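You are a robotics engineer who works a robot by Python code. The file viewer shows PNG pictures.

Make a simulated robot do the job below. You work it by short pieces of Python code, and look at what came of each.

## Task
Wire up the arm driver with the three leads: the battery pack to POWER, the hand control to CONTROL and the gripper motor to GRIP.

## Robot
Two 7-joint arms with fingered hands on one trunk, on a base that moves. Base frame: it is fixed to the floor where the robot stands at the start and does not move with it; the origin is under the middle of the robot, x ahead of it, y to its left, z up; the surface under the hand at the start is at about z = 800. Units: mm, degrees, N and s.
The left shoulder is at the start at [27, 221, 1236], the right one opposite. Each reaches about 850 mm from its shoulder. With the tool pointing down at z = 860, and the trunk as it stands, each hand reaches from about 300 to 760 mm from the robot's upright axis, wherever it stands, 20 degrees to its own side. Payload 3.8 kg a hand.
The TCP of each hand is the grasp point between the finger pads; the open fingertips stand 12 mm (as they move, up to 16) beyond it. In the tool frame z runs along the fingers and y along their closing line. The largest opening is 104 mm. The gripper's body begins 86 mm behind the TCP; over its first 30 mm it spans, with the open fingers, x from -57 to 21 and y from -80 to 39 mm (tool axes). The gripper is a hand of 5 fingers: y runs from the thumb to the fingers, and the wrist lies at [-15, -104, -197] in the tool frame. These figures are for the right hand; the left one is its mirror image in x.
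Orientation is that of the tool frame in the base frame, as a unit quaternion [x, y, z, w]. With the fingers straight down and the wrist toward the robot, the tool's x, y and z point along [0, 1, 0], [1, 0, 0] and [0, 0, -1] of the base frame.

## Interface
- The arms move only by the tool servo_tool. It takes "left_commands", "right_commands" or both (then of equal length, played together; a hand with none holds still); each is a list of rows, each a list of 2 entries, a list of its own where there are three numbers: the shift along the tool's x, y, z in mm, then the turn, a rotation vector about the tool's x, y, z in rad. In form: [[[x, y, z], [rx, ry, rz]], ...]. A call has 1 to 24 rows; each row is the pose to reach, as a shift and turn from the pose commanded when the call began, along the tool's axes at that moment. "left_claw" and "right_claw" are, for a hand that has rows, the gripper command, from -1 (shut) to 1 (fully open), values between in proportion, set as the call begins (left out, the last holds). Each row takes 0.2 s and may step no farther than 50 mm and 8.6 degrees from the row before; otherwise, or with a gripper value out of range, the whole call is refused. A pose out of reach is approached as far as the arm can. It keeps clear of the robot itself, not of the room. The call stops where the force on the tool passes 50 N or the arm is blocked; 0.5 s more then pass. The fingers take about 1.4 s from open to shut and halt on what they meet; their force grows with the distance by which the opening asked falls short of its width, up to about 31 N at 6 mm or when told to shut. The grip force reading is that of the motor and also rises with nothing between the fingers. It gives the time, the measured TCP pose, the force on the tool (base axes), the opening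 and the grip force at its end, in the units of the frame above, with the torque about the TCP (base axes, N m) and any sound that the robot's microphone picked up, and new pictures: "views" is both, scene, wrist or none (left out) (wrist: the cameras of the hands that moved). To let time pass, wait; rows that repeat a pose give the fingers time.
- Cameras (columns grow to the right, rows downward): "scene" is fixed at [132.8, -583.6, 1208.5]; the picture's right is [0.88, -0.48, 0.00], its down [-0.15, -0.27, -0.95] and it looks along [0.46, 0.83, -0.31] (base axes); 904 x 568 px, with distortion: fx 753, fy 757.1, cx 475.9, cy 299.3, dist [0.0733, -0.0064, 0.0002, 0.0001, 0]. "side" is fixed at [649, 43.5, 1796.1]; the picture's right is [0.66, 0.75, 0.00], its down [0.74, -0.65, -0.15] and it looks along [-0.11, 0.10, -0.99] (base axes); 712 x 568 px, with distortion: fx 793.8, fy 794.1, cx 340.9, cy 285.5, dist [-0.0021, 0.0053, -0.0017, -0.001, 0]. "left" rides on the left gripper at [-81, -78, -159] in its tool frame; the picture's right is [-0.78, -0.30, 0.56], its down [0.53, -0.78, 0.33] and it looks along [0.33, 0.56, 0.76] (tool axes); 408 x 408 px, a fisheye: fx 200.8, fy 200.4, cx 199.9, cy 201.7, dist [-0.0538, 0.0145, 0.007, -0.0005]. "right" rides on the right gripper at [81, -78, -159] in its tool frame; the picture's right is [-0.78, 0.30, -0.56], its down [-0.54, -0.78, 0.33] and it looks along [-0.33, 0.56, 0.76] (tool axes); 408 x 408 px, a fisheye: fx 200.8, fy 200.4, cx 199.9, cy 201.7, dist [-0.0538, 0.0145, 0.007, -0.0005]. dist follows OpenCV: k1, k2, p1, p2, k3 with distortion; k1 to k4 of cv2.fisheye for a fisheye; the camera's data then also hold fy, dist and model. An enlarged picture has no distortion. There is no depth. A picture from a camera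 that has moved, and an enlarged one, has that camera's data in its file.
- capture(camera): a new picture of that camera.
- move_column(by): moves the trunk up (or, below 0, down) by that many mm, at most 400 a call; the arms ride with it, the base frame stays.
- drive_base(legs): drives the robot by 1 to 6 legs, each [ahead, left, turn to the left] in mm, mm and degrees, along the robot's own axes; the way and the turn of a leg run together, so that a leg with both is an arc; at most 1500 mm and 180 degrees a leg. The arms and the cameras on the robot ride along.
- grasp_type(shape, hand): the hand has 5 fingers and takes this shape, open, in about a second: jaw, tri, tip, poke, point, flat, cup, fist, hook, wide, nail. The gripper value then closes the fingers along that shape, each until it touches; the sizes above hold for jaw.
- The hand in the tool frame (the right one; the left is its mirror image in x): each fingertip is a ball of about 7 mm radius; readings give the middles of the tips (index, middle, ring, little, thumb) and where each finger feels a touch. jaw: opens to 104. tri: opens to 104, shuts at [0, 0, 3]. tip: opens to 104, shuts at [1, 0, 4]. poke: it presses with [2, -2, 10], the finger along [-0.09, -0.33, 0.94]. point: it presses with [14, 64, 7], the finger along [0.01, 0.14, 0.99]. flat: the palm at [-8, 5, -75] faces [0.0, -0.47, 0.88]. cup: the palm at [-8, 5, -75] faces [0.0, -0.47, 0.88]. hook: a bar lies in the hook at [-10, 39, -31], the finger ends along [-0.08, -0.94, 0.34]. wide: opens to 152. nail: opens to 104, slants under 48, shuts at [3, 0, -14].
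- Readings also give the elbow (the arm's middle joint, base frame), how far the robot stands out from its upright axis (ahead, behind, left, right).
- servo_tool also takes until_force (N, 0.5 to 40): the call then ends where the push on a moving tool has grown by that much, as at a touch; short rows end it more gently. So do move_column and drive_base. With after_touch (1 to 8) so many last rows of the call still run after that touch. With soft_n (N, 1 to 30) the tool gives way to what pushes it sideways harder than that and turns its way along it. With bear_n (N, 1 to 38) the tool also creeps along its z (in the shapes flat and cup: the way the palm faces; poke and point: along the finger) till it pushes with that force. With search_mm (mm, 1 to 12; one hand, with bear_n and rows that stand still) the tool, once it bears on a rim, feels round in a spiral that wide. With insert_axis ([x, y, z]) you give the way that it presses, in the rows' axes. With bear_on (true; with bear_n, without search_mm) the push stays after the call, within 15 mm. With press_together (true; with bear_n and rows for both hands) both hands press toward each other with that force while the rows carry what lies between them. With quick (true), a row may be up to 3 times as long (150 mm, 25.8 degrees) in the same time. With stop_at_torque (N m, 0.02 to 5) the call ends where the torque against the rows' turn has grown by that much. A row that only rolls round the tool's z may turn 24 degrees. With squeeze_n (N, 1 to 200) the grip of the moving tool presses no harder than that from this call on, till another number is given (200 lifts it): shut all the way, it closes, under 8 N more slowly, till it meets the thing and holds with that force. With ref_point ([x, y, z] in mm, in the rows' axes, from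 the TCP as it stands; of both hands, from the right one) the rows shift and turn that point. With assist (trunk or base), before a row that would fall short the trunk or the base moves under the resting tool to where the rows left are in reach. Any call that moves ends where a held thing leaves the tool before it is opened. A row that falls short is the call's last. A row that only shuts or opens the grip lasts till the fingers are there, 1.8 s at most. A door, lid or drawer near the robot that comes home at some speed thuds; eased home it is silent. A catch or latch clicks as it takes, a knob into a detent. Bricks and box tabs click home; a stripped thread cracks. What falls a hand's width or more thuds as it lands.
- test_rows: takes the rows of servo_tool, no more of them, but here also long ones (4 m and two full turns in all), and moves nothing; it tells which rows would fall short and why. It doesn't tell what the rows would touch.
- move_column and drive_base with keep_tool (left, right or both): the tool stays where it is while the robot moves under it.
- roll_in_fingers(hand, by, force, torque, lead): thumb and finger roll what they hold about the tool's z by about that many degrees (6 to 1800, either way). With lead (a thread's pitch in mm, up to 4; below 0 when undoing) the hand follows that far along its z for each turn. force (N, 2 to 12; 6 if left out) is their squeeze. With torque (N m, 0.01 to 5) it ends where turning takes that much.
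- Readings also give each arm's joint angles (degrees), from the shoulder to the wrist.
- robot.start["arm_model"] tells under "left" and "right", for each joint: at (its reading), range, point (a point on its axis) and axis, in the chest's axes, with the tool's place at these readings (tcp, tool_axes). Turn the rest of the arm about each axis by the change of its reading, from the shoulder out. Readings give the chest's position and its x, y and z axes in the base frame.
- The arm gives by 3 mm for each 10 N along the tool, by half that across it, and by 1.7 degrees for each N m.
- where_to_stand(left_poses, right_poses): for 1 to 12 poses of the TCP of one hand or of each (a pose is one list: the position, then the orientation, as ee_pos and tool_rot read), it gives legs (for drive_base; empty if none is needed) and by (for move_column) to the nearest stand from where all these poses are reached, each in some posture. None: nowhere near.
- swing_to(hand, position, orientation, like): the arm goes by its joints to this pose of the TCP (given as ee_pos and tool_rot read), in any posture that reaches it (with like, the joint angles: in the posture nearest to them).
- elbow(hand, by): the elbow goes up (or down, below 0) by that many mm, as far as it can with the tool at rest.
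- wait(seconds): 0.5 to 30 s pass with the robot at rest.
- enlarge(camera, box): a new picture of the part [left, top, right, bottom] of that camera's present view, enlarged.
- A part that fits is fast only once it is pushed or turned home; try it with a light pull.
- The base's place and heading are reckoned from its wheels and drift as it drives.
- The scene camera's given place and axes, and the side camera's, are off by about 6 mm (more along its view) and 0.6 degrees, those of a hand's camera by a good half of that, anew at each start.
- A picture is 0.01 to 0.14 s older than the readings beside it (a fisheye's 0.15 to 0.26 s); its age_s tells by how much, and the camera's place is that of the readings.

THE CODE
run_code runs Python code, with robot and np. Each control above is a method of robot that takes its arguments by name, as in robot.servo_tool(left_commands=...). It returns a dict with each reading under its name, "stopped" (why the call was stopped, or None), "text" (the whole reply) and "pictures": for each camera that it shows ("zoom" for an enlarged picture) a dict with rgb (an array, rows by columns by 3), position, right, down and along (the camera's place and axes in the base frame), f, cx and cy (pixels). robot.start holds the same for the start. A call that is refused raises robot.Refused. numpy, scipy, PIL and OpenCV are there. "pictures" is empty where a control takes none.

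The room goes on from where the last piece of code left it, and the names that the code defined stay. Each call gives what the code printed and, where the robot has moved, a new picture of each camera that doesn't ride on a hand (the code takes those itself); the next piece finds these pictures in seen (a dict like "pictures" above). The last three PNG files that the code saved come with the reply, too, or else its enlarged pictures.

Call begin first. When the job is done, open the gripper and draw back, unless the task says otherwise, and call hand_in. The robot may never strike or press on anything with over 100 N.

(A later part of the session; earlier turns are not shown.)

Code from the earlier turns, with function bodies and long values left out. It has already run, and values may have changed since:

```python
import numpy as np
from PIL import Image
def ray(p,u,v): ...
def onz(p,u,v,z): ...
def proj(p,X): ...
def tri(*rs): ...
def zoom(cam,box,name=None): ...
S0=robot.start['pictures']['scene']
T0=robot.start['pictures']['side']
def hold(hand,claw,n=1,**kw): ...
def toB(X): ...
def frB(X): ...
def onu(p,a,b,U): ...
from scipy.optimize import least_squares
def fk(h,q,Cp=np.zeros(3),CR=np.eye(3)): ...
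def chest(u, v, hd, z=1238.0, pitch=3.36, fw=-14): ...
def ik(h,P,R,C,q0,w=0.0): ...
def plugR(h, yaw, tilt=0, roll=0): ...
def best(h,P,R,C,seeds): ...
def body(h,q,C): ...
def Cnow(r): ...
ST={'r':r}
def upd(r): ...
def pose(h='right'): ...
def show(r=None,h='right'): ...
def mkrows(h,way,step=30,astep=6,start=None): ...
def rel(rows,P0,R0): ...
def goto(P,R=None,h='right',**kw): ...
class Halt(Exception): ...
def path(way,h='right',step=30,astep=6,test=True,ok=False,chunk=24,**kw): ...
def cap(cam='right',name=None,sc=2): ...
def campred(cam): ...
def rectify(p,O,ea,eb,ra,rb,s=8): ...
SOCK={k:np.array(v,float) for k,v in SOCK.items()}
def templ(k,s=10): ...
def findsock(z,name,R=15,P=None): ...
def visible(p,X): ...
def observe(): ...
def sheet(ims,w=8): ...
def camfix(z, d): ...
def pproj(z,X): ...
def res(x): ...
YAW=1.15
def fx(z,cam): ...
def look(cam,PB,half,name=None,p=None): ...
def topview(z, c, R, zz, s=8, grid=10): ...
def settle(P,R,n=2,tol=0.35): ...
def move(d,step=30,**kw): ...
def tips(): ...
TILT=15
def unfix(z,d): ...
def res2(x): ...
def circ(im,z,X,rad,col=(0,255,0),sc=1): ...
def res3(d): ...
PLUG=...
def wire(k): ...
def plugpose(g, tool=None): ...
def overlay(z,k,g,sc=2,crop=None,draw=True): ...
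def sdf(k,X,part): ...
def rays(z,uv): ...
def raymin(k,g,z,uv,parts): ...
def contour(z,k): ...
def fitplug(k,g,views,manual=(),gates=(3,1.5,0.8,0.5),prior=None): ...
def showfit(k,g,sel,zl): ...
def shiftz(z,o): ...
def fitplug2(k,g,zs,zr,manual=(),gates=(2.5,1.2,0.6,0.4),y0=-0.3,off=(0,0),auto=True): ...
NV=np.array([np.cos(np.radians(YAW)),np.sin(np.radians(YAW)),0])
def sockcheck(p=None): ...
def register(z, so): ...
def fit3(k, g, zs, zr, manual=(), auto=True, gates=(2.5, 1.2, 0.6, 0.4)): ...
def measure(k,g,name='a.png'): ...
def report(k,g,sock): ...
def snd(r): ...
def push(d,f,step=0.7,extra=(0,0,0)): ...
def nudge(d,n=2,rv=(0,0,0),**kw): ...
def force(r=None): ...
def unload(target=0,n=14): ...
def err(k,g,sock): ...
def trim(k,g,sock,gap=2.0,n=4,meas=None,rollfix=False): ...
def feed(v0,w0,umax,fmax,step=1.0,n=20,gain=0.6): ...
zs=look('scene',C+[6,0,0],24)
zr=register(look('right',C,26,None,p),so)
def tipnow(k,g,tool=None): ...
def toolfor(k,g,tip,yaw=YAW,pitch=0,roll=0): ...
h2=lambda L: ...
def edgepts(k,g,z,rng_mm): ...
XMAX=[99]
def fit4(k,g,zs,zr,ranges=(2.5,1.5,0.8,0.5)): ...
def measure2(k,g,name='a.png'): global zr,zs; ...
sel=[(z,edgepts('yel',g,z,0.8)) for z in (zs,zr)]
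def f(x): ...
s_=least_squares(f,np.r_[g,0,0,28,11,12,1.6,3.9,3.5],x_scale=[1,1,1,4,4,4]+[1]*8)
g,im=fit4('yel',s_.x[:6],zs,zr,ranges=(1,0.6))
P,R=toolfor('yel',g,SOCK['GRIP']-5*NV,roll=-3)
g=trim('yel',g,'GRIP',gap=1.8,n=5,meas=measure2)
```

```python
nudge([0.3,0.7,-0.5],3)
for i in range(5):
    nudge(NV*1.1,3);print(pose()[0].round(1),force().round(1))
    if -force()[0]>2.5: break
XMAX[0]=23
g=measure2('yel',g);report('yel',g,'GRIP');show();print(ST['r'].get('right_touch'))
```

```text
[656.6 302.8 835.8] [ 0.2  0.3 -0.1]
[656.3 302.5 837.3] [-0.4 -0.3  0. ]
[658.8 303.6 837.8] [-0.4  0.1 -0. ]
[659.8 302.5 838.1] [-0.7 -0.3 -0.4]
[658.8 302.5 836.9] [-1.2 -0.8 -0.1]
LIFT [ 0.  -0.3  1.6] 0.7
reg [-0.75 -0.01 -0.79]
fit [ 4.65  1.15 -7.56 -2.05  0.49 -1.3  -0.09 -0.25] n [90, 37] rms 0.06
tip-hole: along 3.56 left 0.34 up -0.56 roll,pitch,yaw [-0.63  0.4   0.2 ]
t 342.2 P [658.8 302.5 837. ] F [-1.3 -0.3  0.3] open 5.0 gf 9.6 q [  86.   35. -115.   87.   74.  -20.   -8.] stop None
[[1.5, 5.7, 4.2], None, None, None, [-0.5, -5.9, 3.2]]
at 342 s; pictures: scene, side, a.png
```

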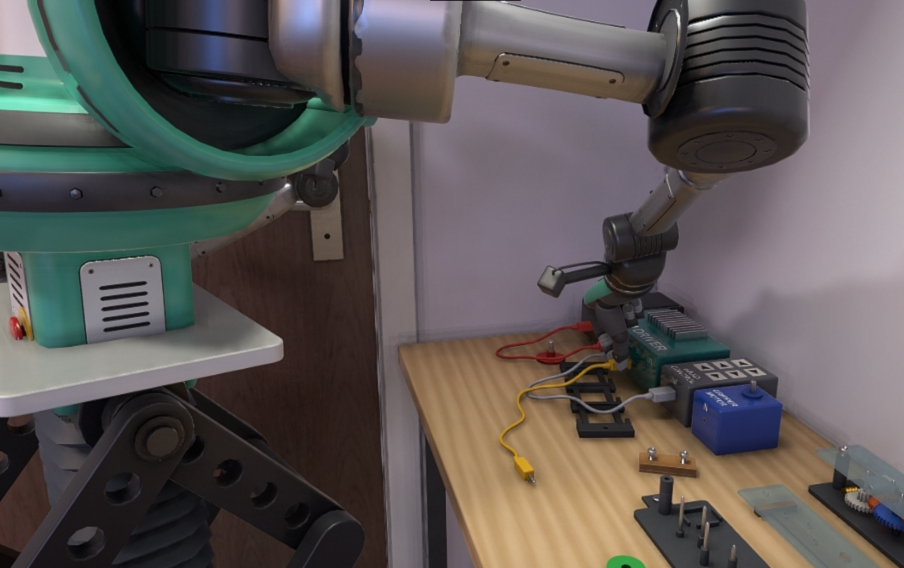

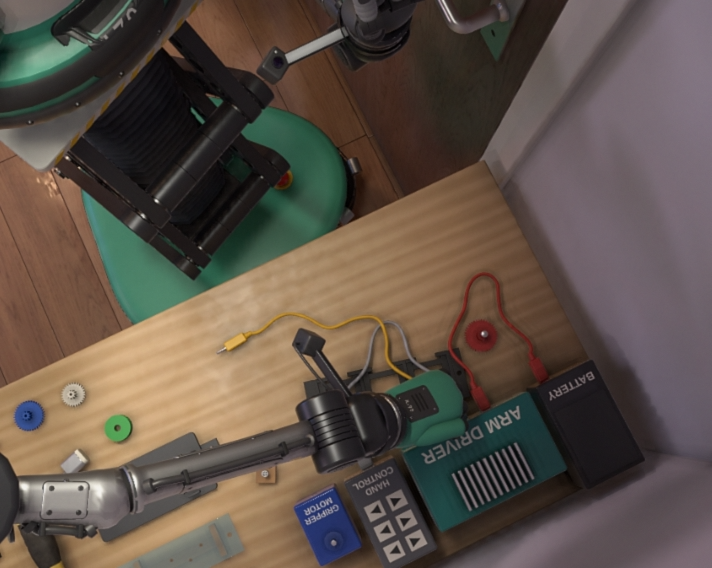

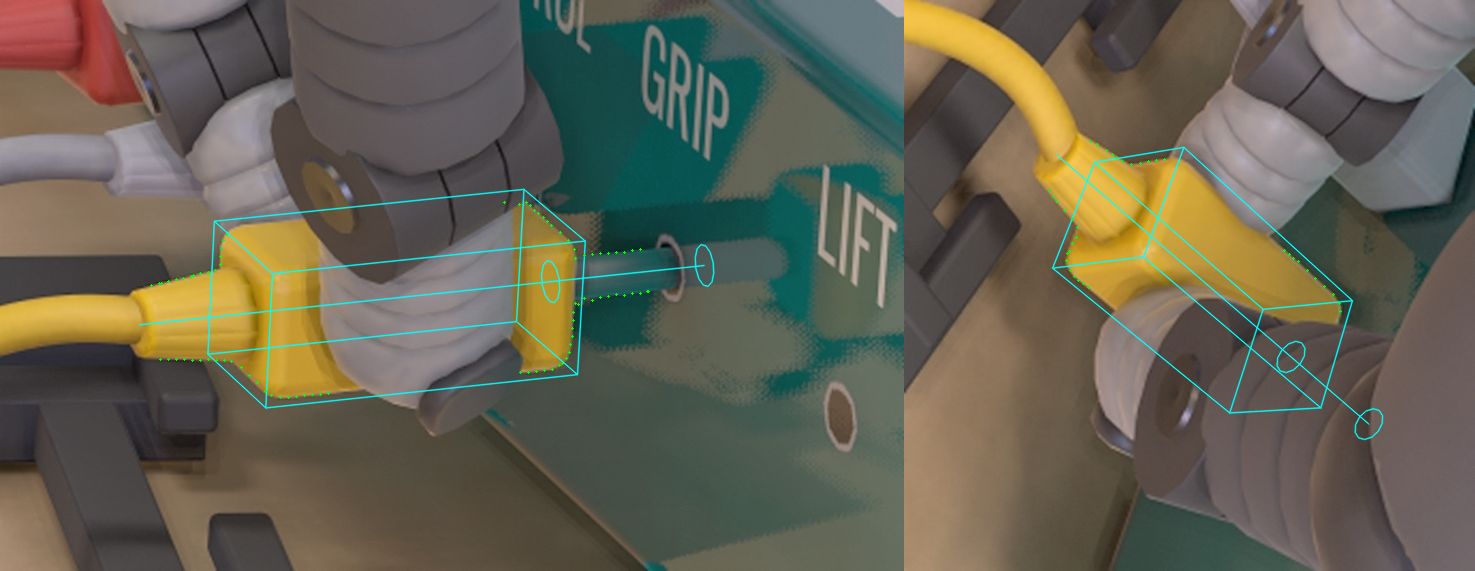

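```python
feed(302.7,837.2,676,13.5,step=1.2,n=28,gain=0.4)
XMAX[0]=13
g=measure2('yel',np.array([1.5,1.2,-7.3,-2.5,0.8,-1.2]));report('yel',g,'GRIP');show();print(ST['r'].get('right_touch'))
```

```text
[662.1 303.6 837. ] [-2.  -0.9  0.2] 22.3
[662.4 303.2 836.9] [-2.5 -1.4  0.5] 21.8
[663.1 301.9 835.5] [-3.3 -0.9  0.1] 21.5
[664.8 302.5 839.2] [-3.6 -1.1  0.6] 22.0
[661.9 301.7 837.1] [-3.9 -1.5  0.1] 21.9
[664.2 303.1 837.9] [-3.  -1.3  0.5] 22.0
[664.5 303.3 838. ] [-4.3 -0.6  0.2] 22.3
[666.8 303.1 838. ] [-5.4  0.2  0.1] 22.0
[666.3 303.3 836.9] [-5.7  0.5 -0.1] 22.5
[668.6 302.8 838.1] [-6.9  0.7  0.5] 22.2
[667.9 301.4 836.7] [-8.5  1.2  0.6] 22.1
[668.2 301.6 837.1] [-9.3  0.8  0. ] 22.1
[669.1 301.8 837.2] [-10.9   0.9   0.6] 22.5
>> heard: snap
[672.1 301.9 836.6] [-8.1  0.9  0.7] 22.2
[672.5 302.  836.9] [-8.4  0.5 -0. ] 22.2
[672.9 302.2 836.6] [-10.9   0.4  -0.2] 21.9
[672.5 301.3 836.8] [-11.9   0.7   0.1] 21.7
[672.9 301.4 836.9] [-13.7   0.7  -0.6] 22.6
LIFT [ 0.  -1.6  1.4] 0.65
reg [-0.89  1.11 -0.36]
fit [ 1.6   2.24 -7.17 -4.5   1.41 -1.85  0.13  0.23] n [55, 41] rms 0.06
tip-hole: along 14.42 left 0.13 up -0.82 roll,pitch,yaw [-3.11  1.57  0.49]
t 355.7 P [672.9 301.4 836.9] F [-13.2   0.6   0. ] open 4.1 gf 22.2 q [  86.   34. -116.   83.   85.  -19.  -20.] stop None
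[[2.1, 6.4, 4.1], None, None, None, [2.4, -4.8, 2.8]]
at 356 s; pictures: scene, side, a.png
```

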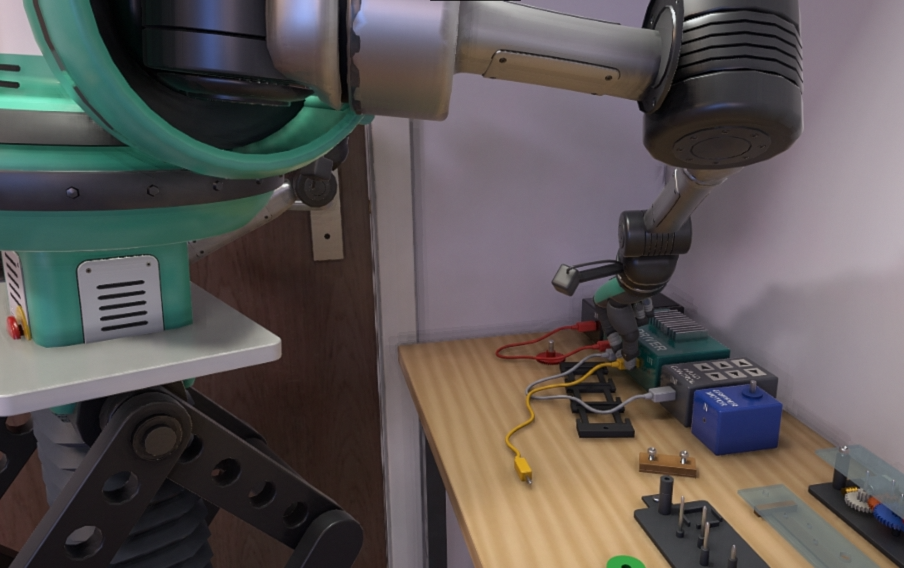

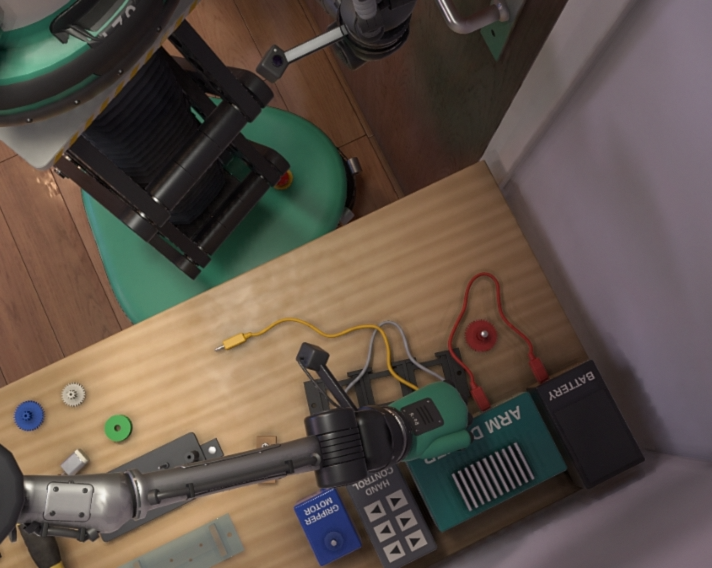

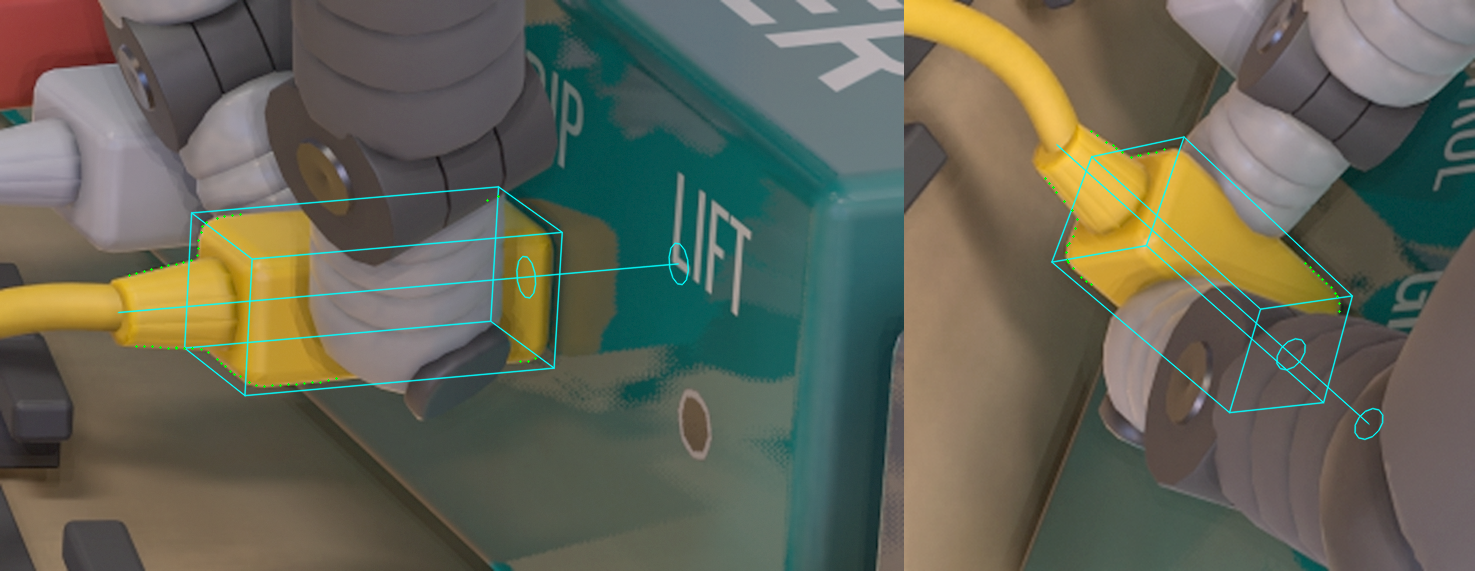

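```python
unload(-0.7)
r=upd(hold('right',-0.635,6));show();print(r['right_fingertips'],r.get('right_touch'))
assert r['right_grasp_force']<1.5
r=move([-2,0,16],step=2,until_force=4);move([-8,0,34],step=8);show()
z=look('scene',SOCK['GRIP']+[-20,20,0],45,'b.png')
path([([600,230,905],plugR('right',-30,TILT)),([490,98,865],plugR('right',-85,TILT))],chunk=12,right_claw=-0.6);show();print(toB(ST['r']['right_elbow']))
upd(robot.wait(seconds=0.5))
z=look('right',[478,128,806],40)
Image.fromarray(np.concatenate([topview(z,[478,128],35,812,10),topview(z,[478,128],35,801.8,10)],1)).save('a.png')
```

```text
[672.7 301.7 836.8] [-11.6  -0.6   0.2]
[672.4 301.6 836.8] [-9.2 -0.3  0.6]
[672.4 301.9 836. ] [-6.9 -2.  -0.3]
[671.9 301.9 835.9] [-3.7 -2.9  0.2]
[671.6 303.7 836.8] [-2.3 -1.5 -0.4]
[671.1 303.5 836.6] [-0.5 -1.2 -0.2]
[670.8 302.5 837.2] [ 0.  -1.3 -0.2]
[670.9 302.5 837.4] [-0.  -1.3 -0.4]
[671.  302.4 837.2] [-1.  -0.7 -0.1]
t 364.6 P [671.5 301.2 838.2] F [-0.2 -0.4  0.2] open 16.9 gf 0.0 q [  87.   35. -116.   84.   81.  -19.  -15.] stop None
[[-0.4, 17.0, 4.7], [-7.9, -3.3, -47.5], [-24.7, -6.7, -55.2], [-35.4, -8.8, -62.0], [0.2, -18.1, 2.8]] [[0.4, 27.0, 0.5], None, None, None, None]
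t 368.2 P [660.3 302.6 886.1] F [-1.  -0.6  0.5] open 20.4 gf 0.0 q [  92.   38. -115.   92.   79.  -24.  -10.] stop None
t 372.2 P [491.6  96.8 864.4] F [-0.3 -0.4 -0.1] open 21.9 gf 0.0 q [  69.   50. -108.  137.   23. -106.  108.] stop None
[ 518.57 -165.46 1144.5 ]
at 373 s; pictures: scene, side, b.png, a.png
```

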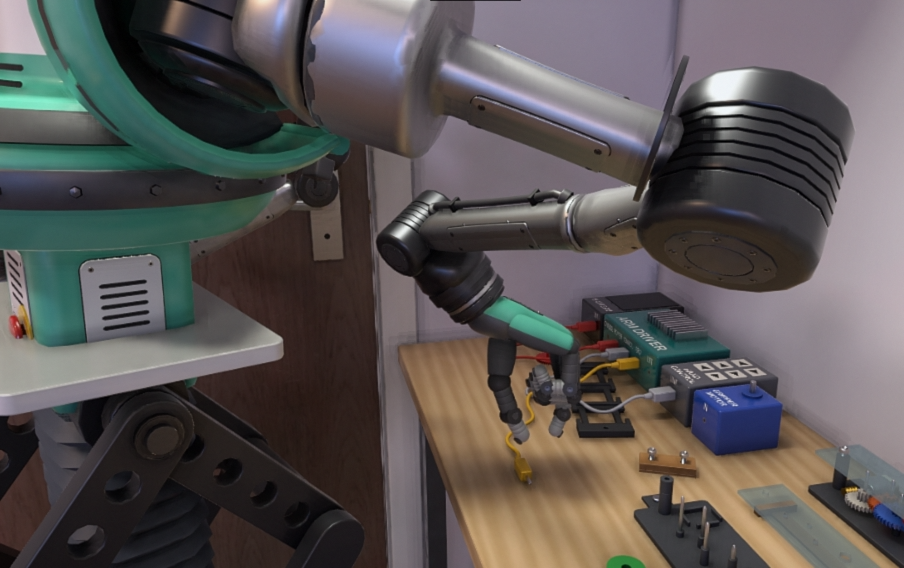

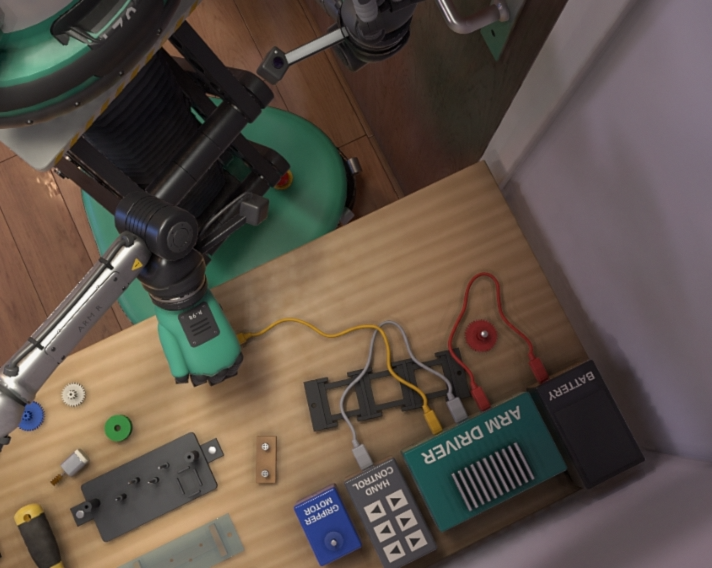

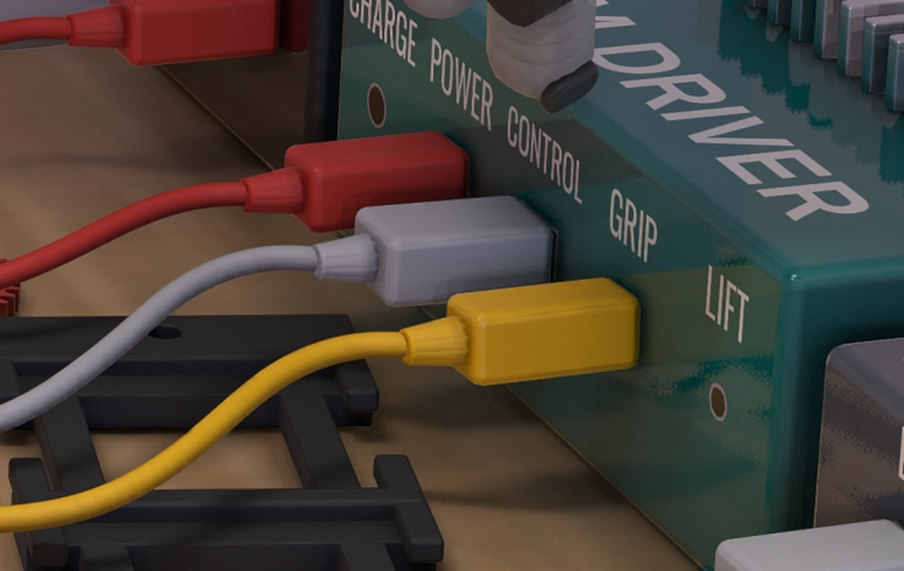

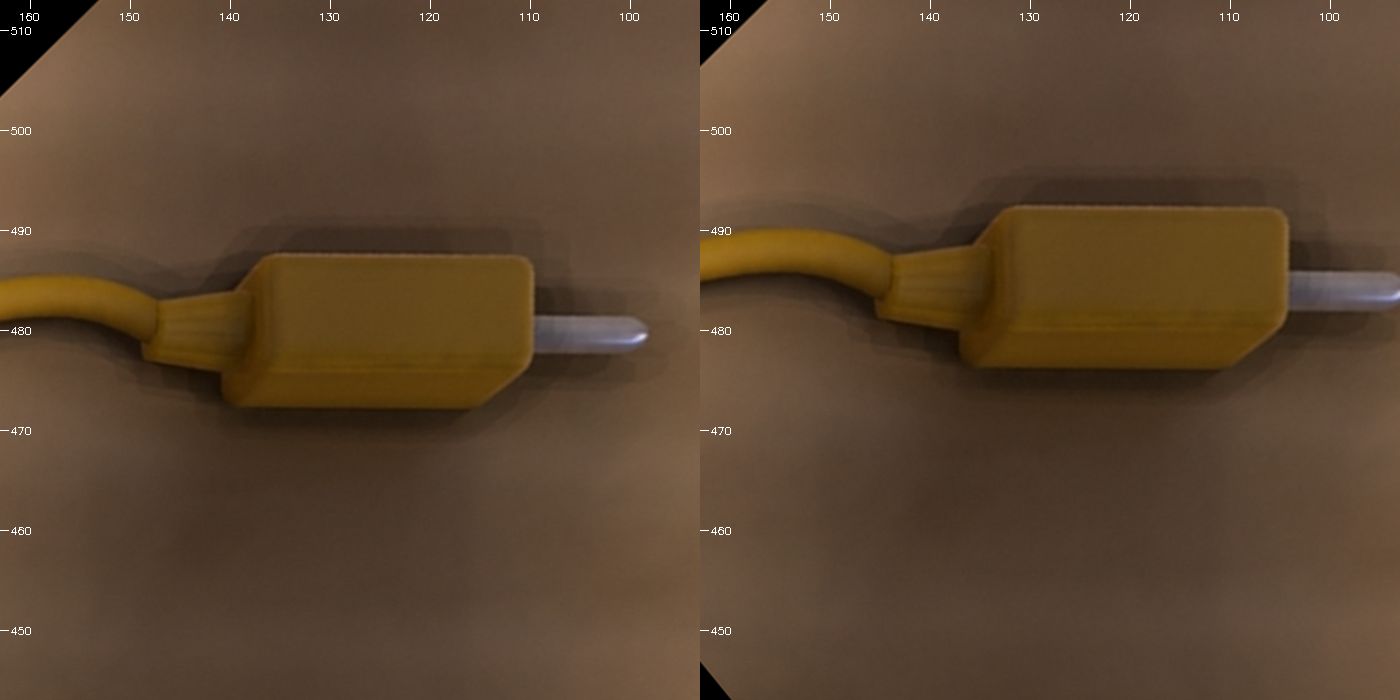

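```python
Rg=plugR('right',-90.3,TILT)
goto([482.6,128,838],Rg,step=15);show()
r=goto([482.6,128,819],Rg,step=3,until_force=3,ok=True);show();print(tips())
z=look('scene',[482,125,812],40,'a.png')
z=look('right',[482,125,808],35,'b.png')
```

```text
t 373.6 P [481.1 128.3 839. ] F [-0.2  0.9  0.3] open 21.9 gf 0.1 q [  64.   40. -105.  128.   25. -110.  114.] stop None
t 375.3 P [484.6 127.  818. ] F [0.6 0.5 1.1] open 21.9 gf 0.0 q [  63.   40. -107.  125.   23. -107.  115.] stop None
[[501.85 125.75 813.84]
 [465.95 126.3  814.62]]
at 375 s; pictures: scene, side, a.png, b.png
```

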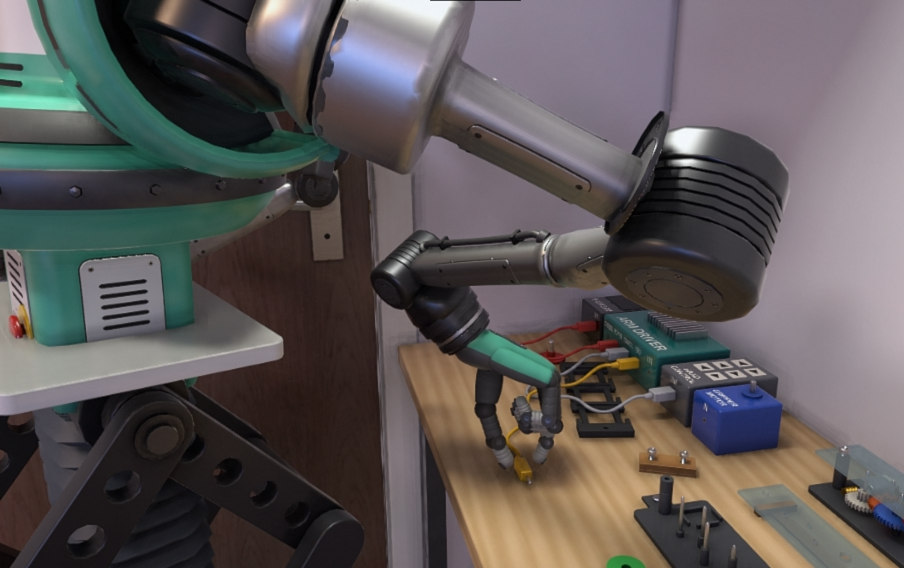

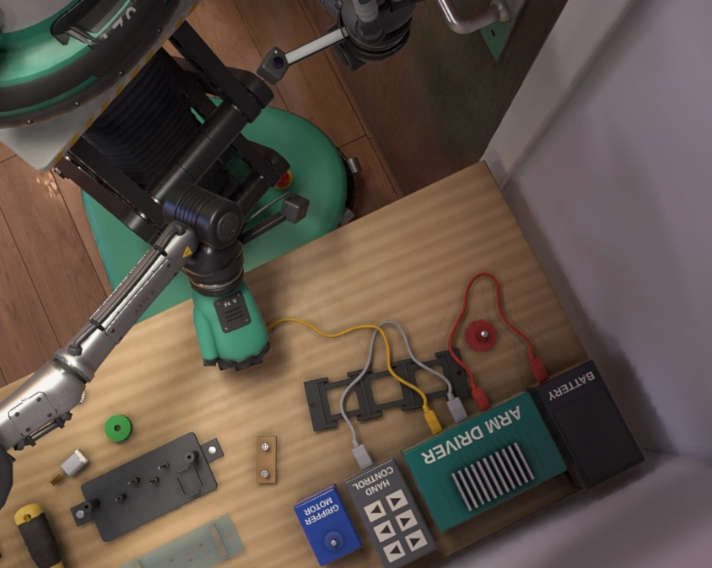

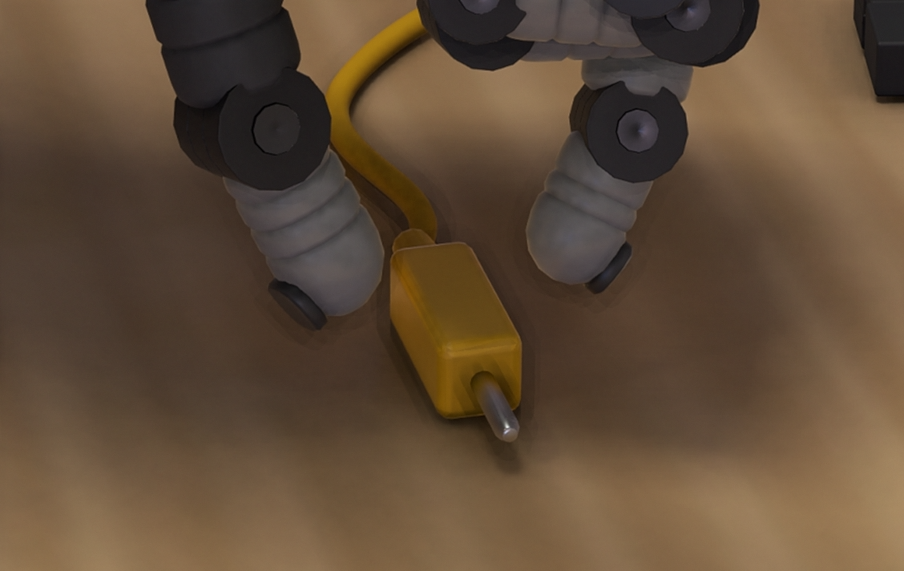

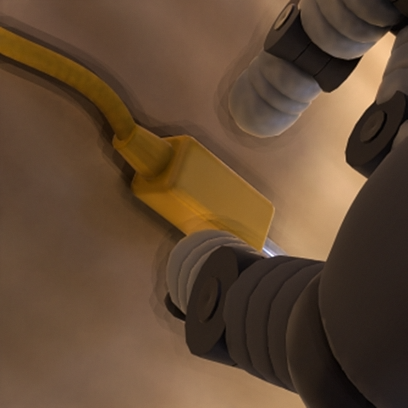

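```python
r=move([-1.0,1.0,-5.6],step=1.5,until_force=2.5,ok=True);show()
r=upd(hold('right',-1,4,squeeze_n=22));show();print(r['right_fingertips'],r.get('right_touch'))
move([0,0,10],step=3);move([12,4,45],step=8);show();print(ST['r']['right_fingertips'],ST['r'].get('right_touch'))
assert ST['r']['right_opening']>3
upd(robot.wait(seconds=0.5))
zz=look('scene',[625,100,815],40,'b.png')
for a,b_ in [((652,451),(265,447)),((684,454),(265,474))]:
    print(toB(tri(ray(S0,*a),ray(T0,*b_))[0]))
path([([570,125,890],plugR('right',-45,TILT)),([640,137,866],plugR('right',YAW,TILT))],step=12,astep=4);show();print(toB(ST['r']['right_elbow']))
XMAX[0]=99
g=measure2('yel',np.array([3.8,0.8,-7.3,-3,0.5,0.]));report('yel',g,'IN')
```

```text
t 376.4 P [482.1 129.1 812.6] F [0.2 0.4 0.5] open 21.9 gf 0.1 q [  63.   39. -107.  124.   23. -107.  115.] stop None
t 378.1 P [482.4 129.1 812.6] F [-0.1  0.2  0.4] open 7.3 gf 21.7 q [  63.   39. -107.  124.   23. -107.  115.] stop None
[[2.2, 10.5, 4.0], [-8.2, -4.3, -54.7], [-25.0, -6.8, -62.5], [-36.3, -7.4, -67.4], [-0.8, -10.7, 1.7]] [[0.5, 6.5, 4.0], None, None, None, [-0.4, -6.7, 2.9]]
t 380.9 P [493.7 132.4 868. ] F [-0.5 -0.1  0.3] open 7.2 gf 22.8 q [  67.   42. -102.  130.   29. -111.  112.] stop None
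[[2.2, 10.5, 4.0], [-8.3, -1.4, -59.4], [-25.7, -3.6, -65.8], [-36.7, -5.8, -72.0], [0.5, -11.4, 2.8]] [[2.6, 5.9, 4.3], None, None, None, [1.2, -5.2, 2.4]]
[618.9  114.54 813.76]
[647.93 101.34 814.2 ]
t 386.7 P [641.  135.9 866.3] F [ 0.2 -0.1 -0.1] open 7.2 gf 21.3 q [  97.   66. -125.  111.   77.  -20.  -21.] stop None
[ 499.8  -229.14 1228.2 ]
fit [ 3.61 -0.32 -7.77  6.84 -5.94 -3.8  -0.72 -0.02] n [71, 39] rms 0.14
tip-hole: along -18.76 left -2.78 up 32.88 roll,pitch,yaw [ 7.13 -5.72 -3.88]
at 387 s; pictures: scene, side, b.png, a.png
```

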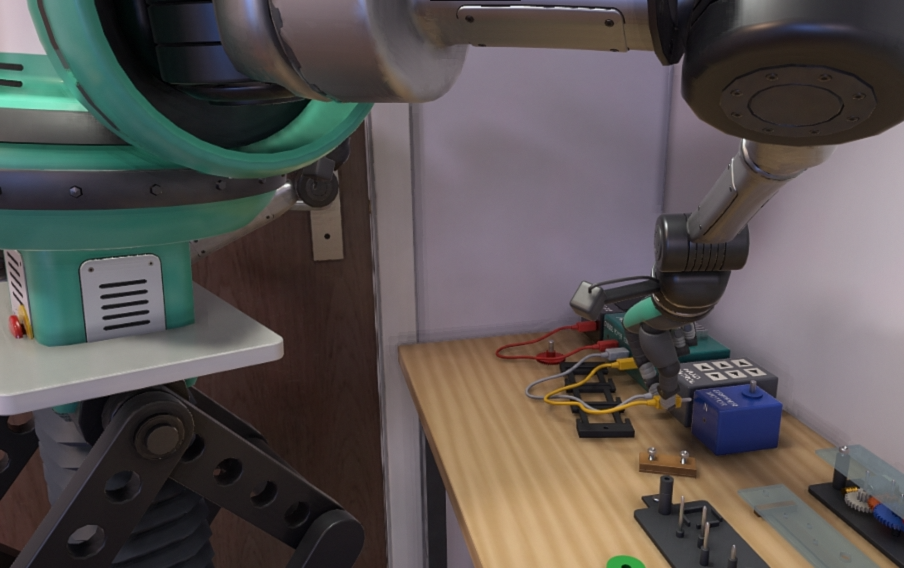

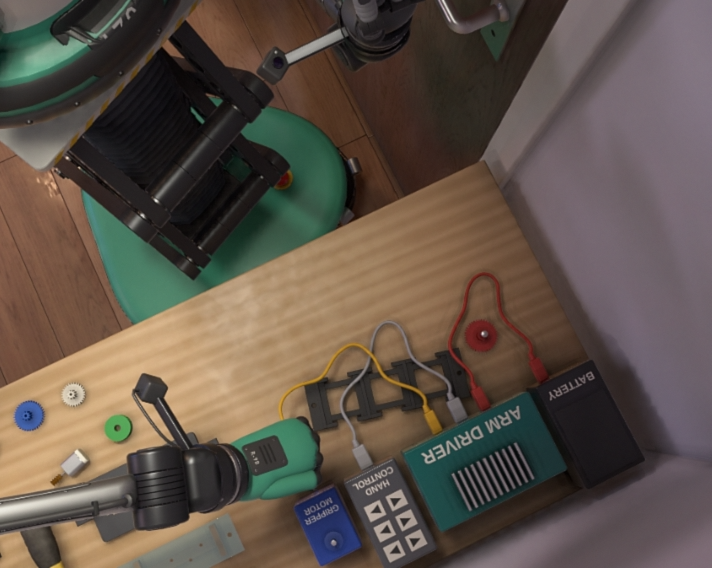

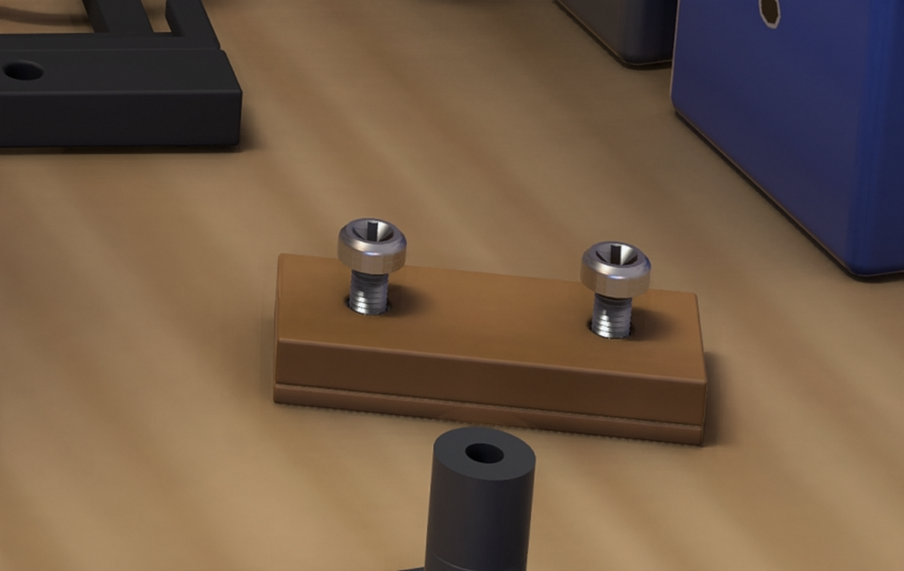

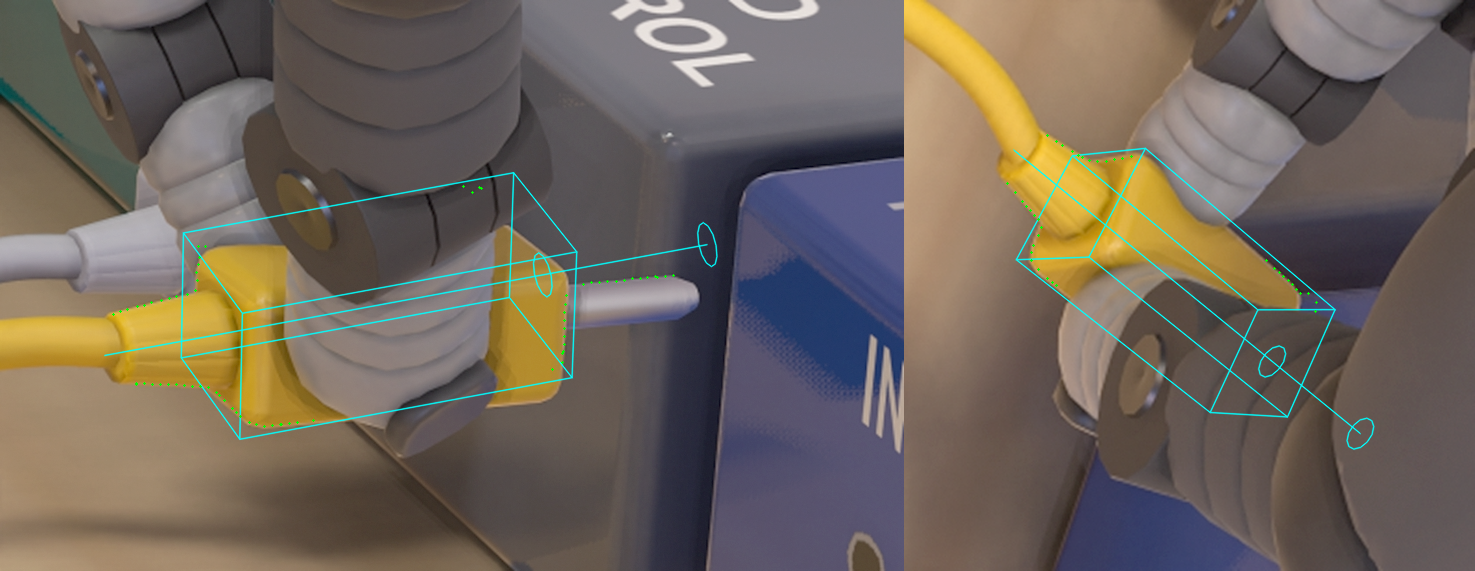

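```python
g,im=fit3('yel',np.array([3.3,-0.3,-9,-3,1,-4.]),zs,zr);g,im=fit4('yel',g,zs,zr,ranges=(1.2,0.7,0.5));report('yel',g,'IN')
Image.fromarray(im).save('b.png')
assert abs(g[4])<5 and abs(g[3])<8
P,R=toolfor('yel',g,SOCK['IN']-6*NV,roll=-2)
goto(P+[-6,0,12],R,step=6);goto(P+[-6,0,0],R,step=3,until_force=3);r=goto(P,R,step=3,until_force=3);show()
def measure3(k,g,name='a.png'):
    global zs,zr
    upd(robot.wait(seconds=0.5));p=cap('right');so=sockcheck(p);C=plugpose(g)[0]
    zs=look('scene',C+[9,0,0],24);zr=register(look('right',C,26,None,p),so)
    g,im=fit3(k,g,zs,zr,gates=(2.5,1.2));g,im=fit4(k,g,zs,zr,ranges=(1.0,0.6));Image.fromarray(im).save(name);return g
g=measure3('yel',g);report('yel',g,'IN')
```

```text
fit [  4.8    1.69 -10.76  -5.25   2.07  -0.42  -1.06   0.37] n [184, 72] rms 0.09
fit [  4.49   0.79 -10.08  -3.53   1.88   0.13  -0.73  -0.2 ] n [106, 37] rms 0.06
tip-hole: along -17.71 left 0.27 up 26.76 roll,pitch,yaw [-3.23  2.08  0.09]
t 390.5 P [650.5 137.6 838.6] F [-0.2  0.1  0.1] open 6.6 gf 21.7 q [  92.   64. -125.  107.   71.  -15.  -18.] stop None
fit [ 6.85  1.27 -9.1  -4.75  0.7  -4.2  -0.52  1.18] n [196, 93] rms 0.22
fit [ 6.6   0.38 -8.44 -1.35  1.15 -2.97 -0.21  0.41] n [97, 45] rms 0.09
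tip-hole: along -5.94 left -1.07 up 1.18 roll,pitch,yaw [ 0.14 -0.64 -3.13]
at 391 s; pictures: scene, side, b.png, a.png
```

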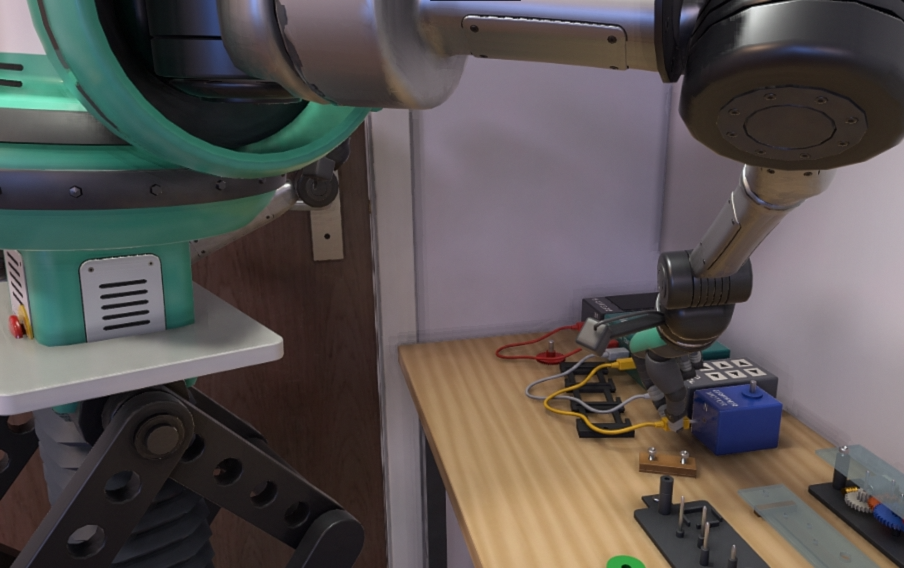

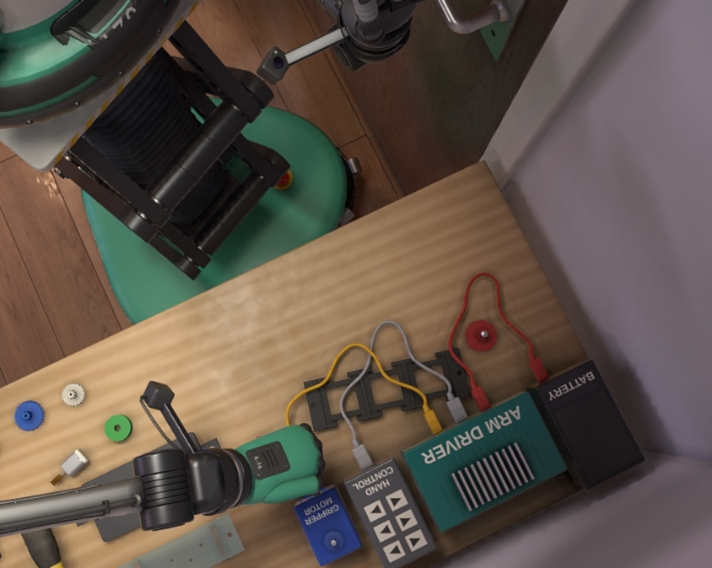

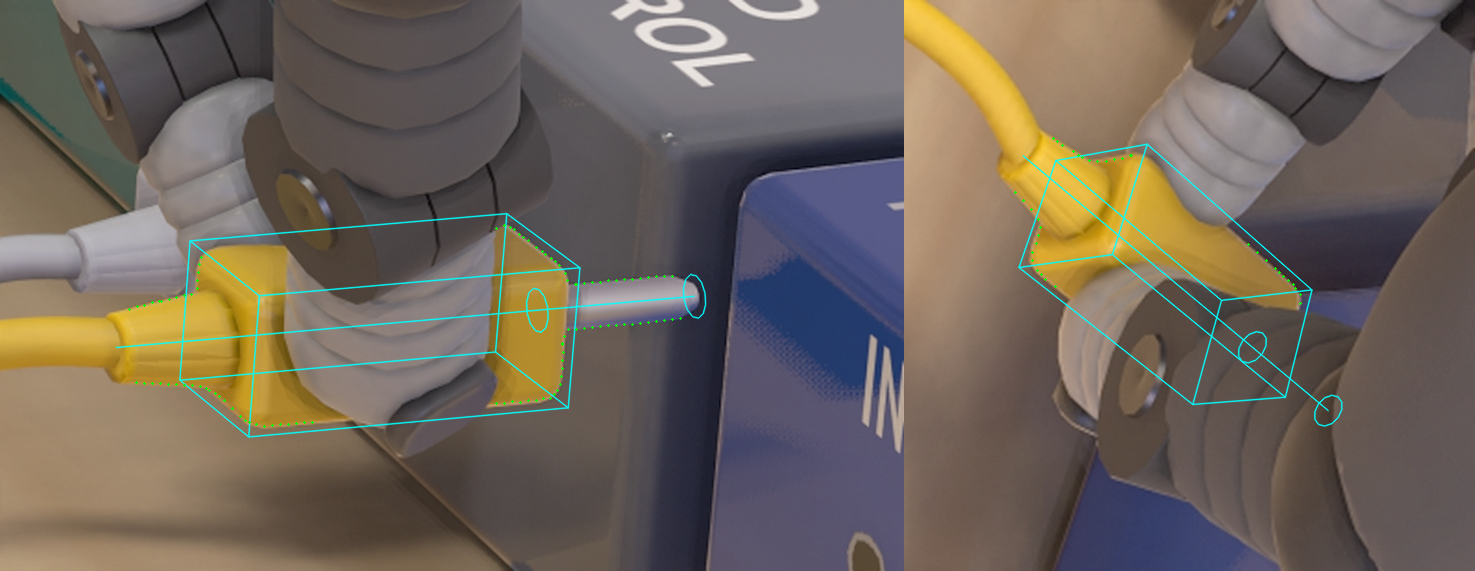

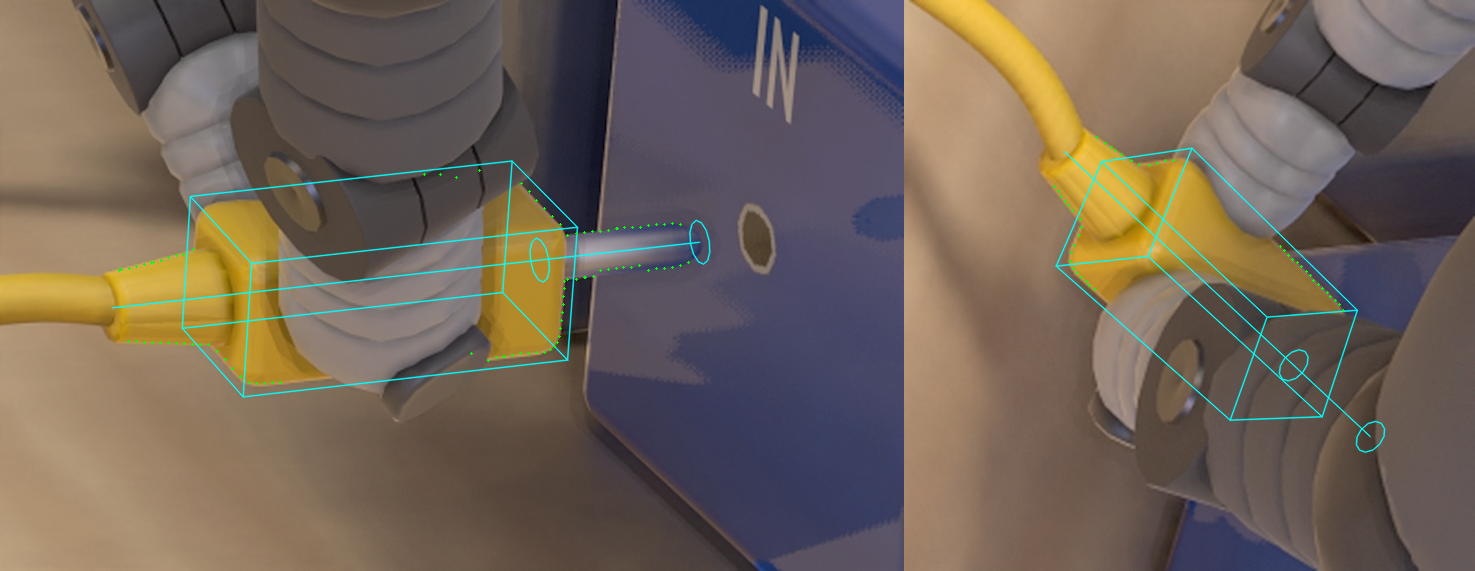

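```python
def mirror(z,tip,mir,sock):
    o,d=rays(z,[tip,mir]);S=SOCK[sock];H=np.eye(3)-2*np.outer(NV,NV)
    X,e=tri((o,d[0]),(S+H@(o-S),H@d[1]));D=X-S
    return np.array([D@NV,D@np.cross([0,0,1],NV),D[2]]).round(2),e
print(mirror(zs,(703,242),(854,220),'IN'),proj(zs,frB(SOCK['IN'])))
rv=np.array([0,0,2.5]);arm=tipnow('yel',g)[0]-pose()[0]
nudge(np.array([4,2.7,-1.7])-np.cross(np.radians(rv),arm),3,rv)
g=measure3('yel',g);report('yel',g,'IN');show()
zc=look('scene',SOCK['IN']-[3,0,0],11,'b.png');print(proj(zc,frB(SOCK['IN'])),zc['f'])
```

```text
(array([-6.84, -2.97,  2.27]), [0.09, 0.09]) [[757.16 240.37]]
fit [  8.21   3.93 -10.83  -4.37   0.64  -2.46  -0.92   0.29] n [192, 90] rms 0.21
fit [  7.84   3.02 -10.18  -2.93   1.07  -1.47  -0.53  -0.3 ] n [106, 47] rms 0.09
tip-hole: along -0.76 left 4.23 up -1.22 roll,pitch,yaw [-1.51 -0.88  1.04]
t 392.2 P [654.6 138.  837.4] F [0.2 0.2 0.3] open 6.6 gf 22.0 q [  92.   63. -124.  105.   83.  -14.  -32.] stop None
[[492.28 280.8 ]] 11674.7
at 392 s; pictures: scene, side, a.png, b.png
```

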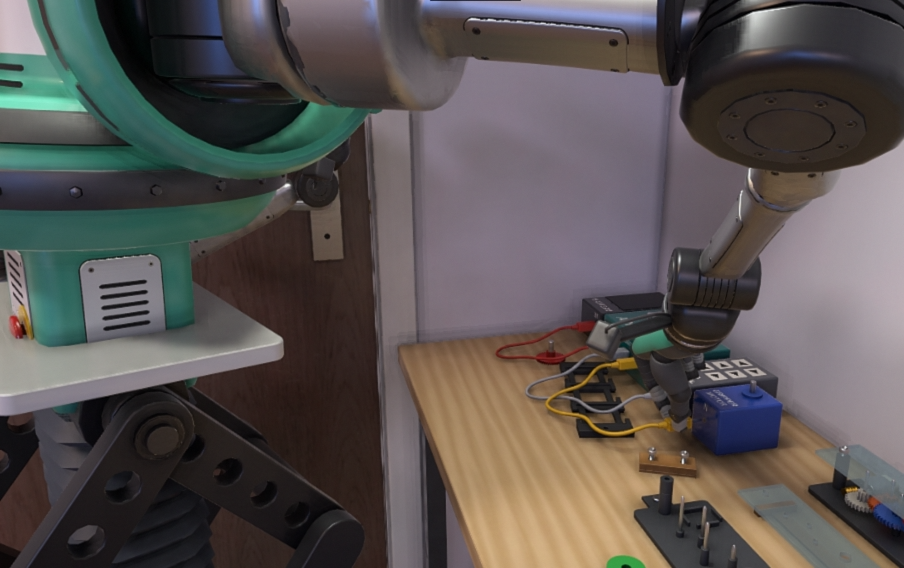

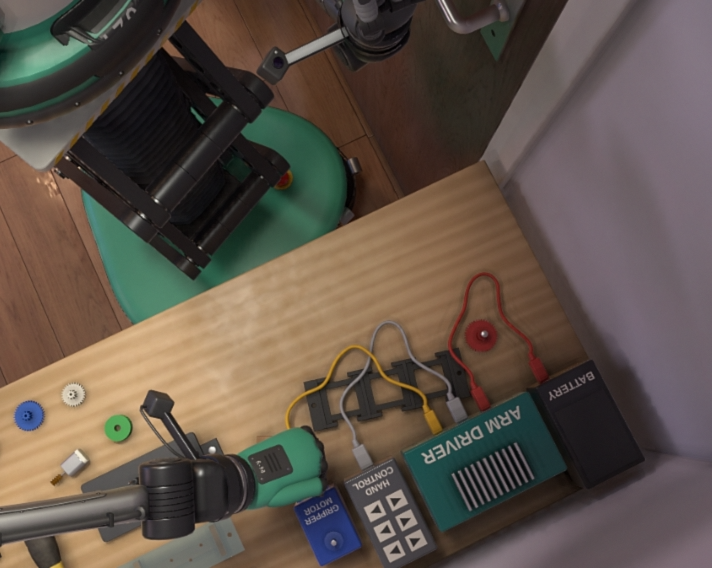

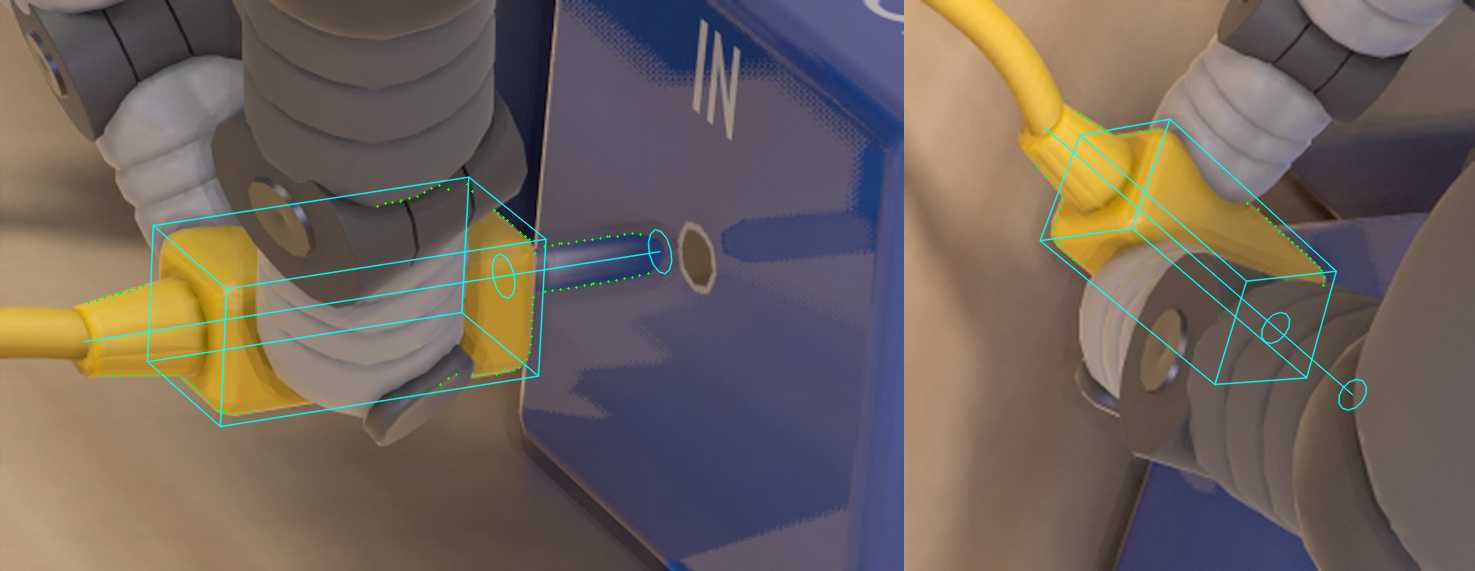

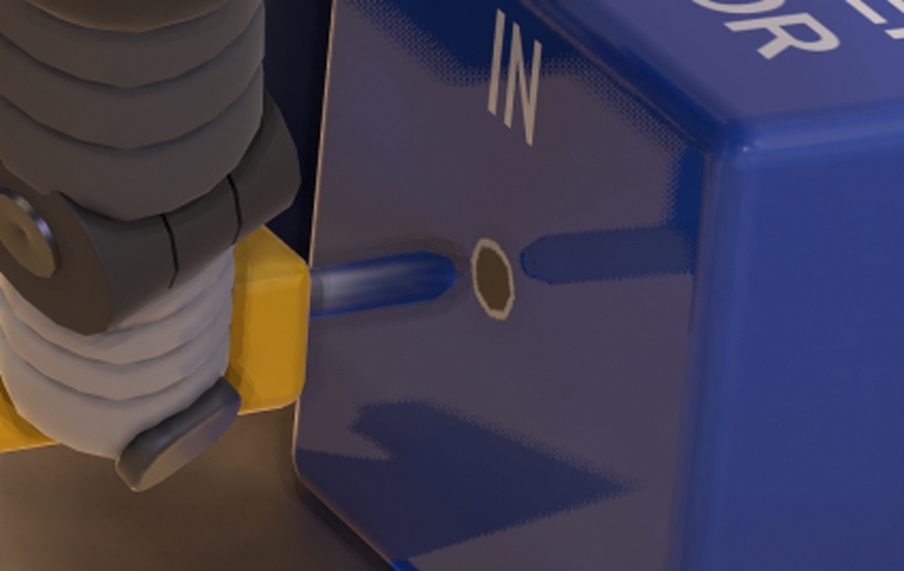

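```python
print(mirror(zc,(457,271),(521,261),'IN'))
nudge([0.7,-0.4,-0.6],3);upd(robot.wait(seconds=0.5));show()
zc=look('scene',SOCK['IN']-[3,0,0],11,'b.png')
```

```text
(array([-2.52,  0.66,  0.79]), [0.06, 0.06])
t 393.4 P [656.4 138.3 837.7] F [-0.5 -0.   0.1] open 6.6 gf 21.3 q [  90.   64. -123.  105.   83.  -15.  -32.] stop None
at 393 s; pictures: scene, side, b.png
```

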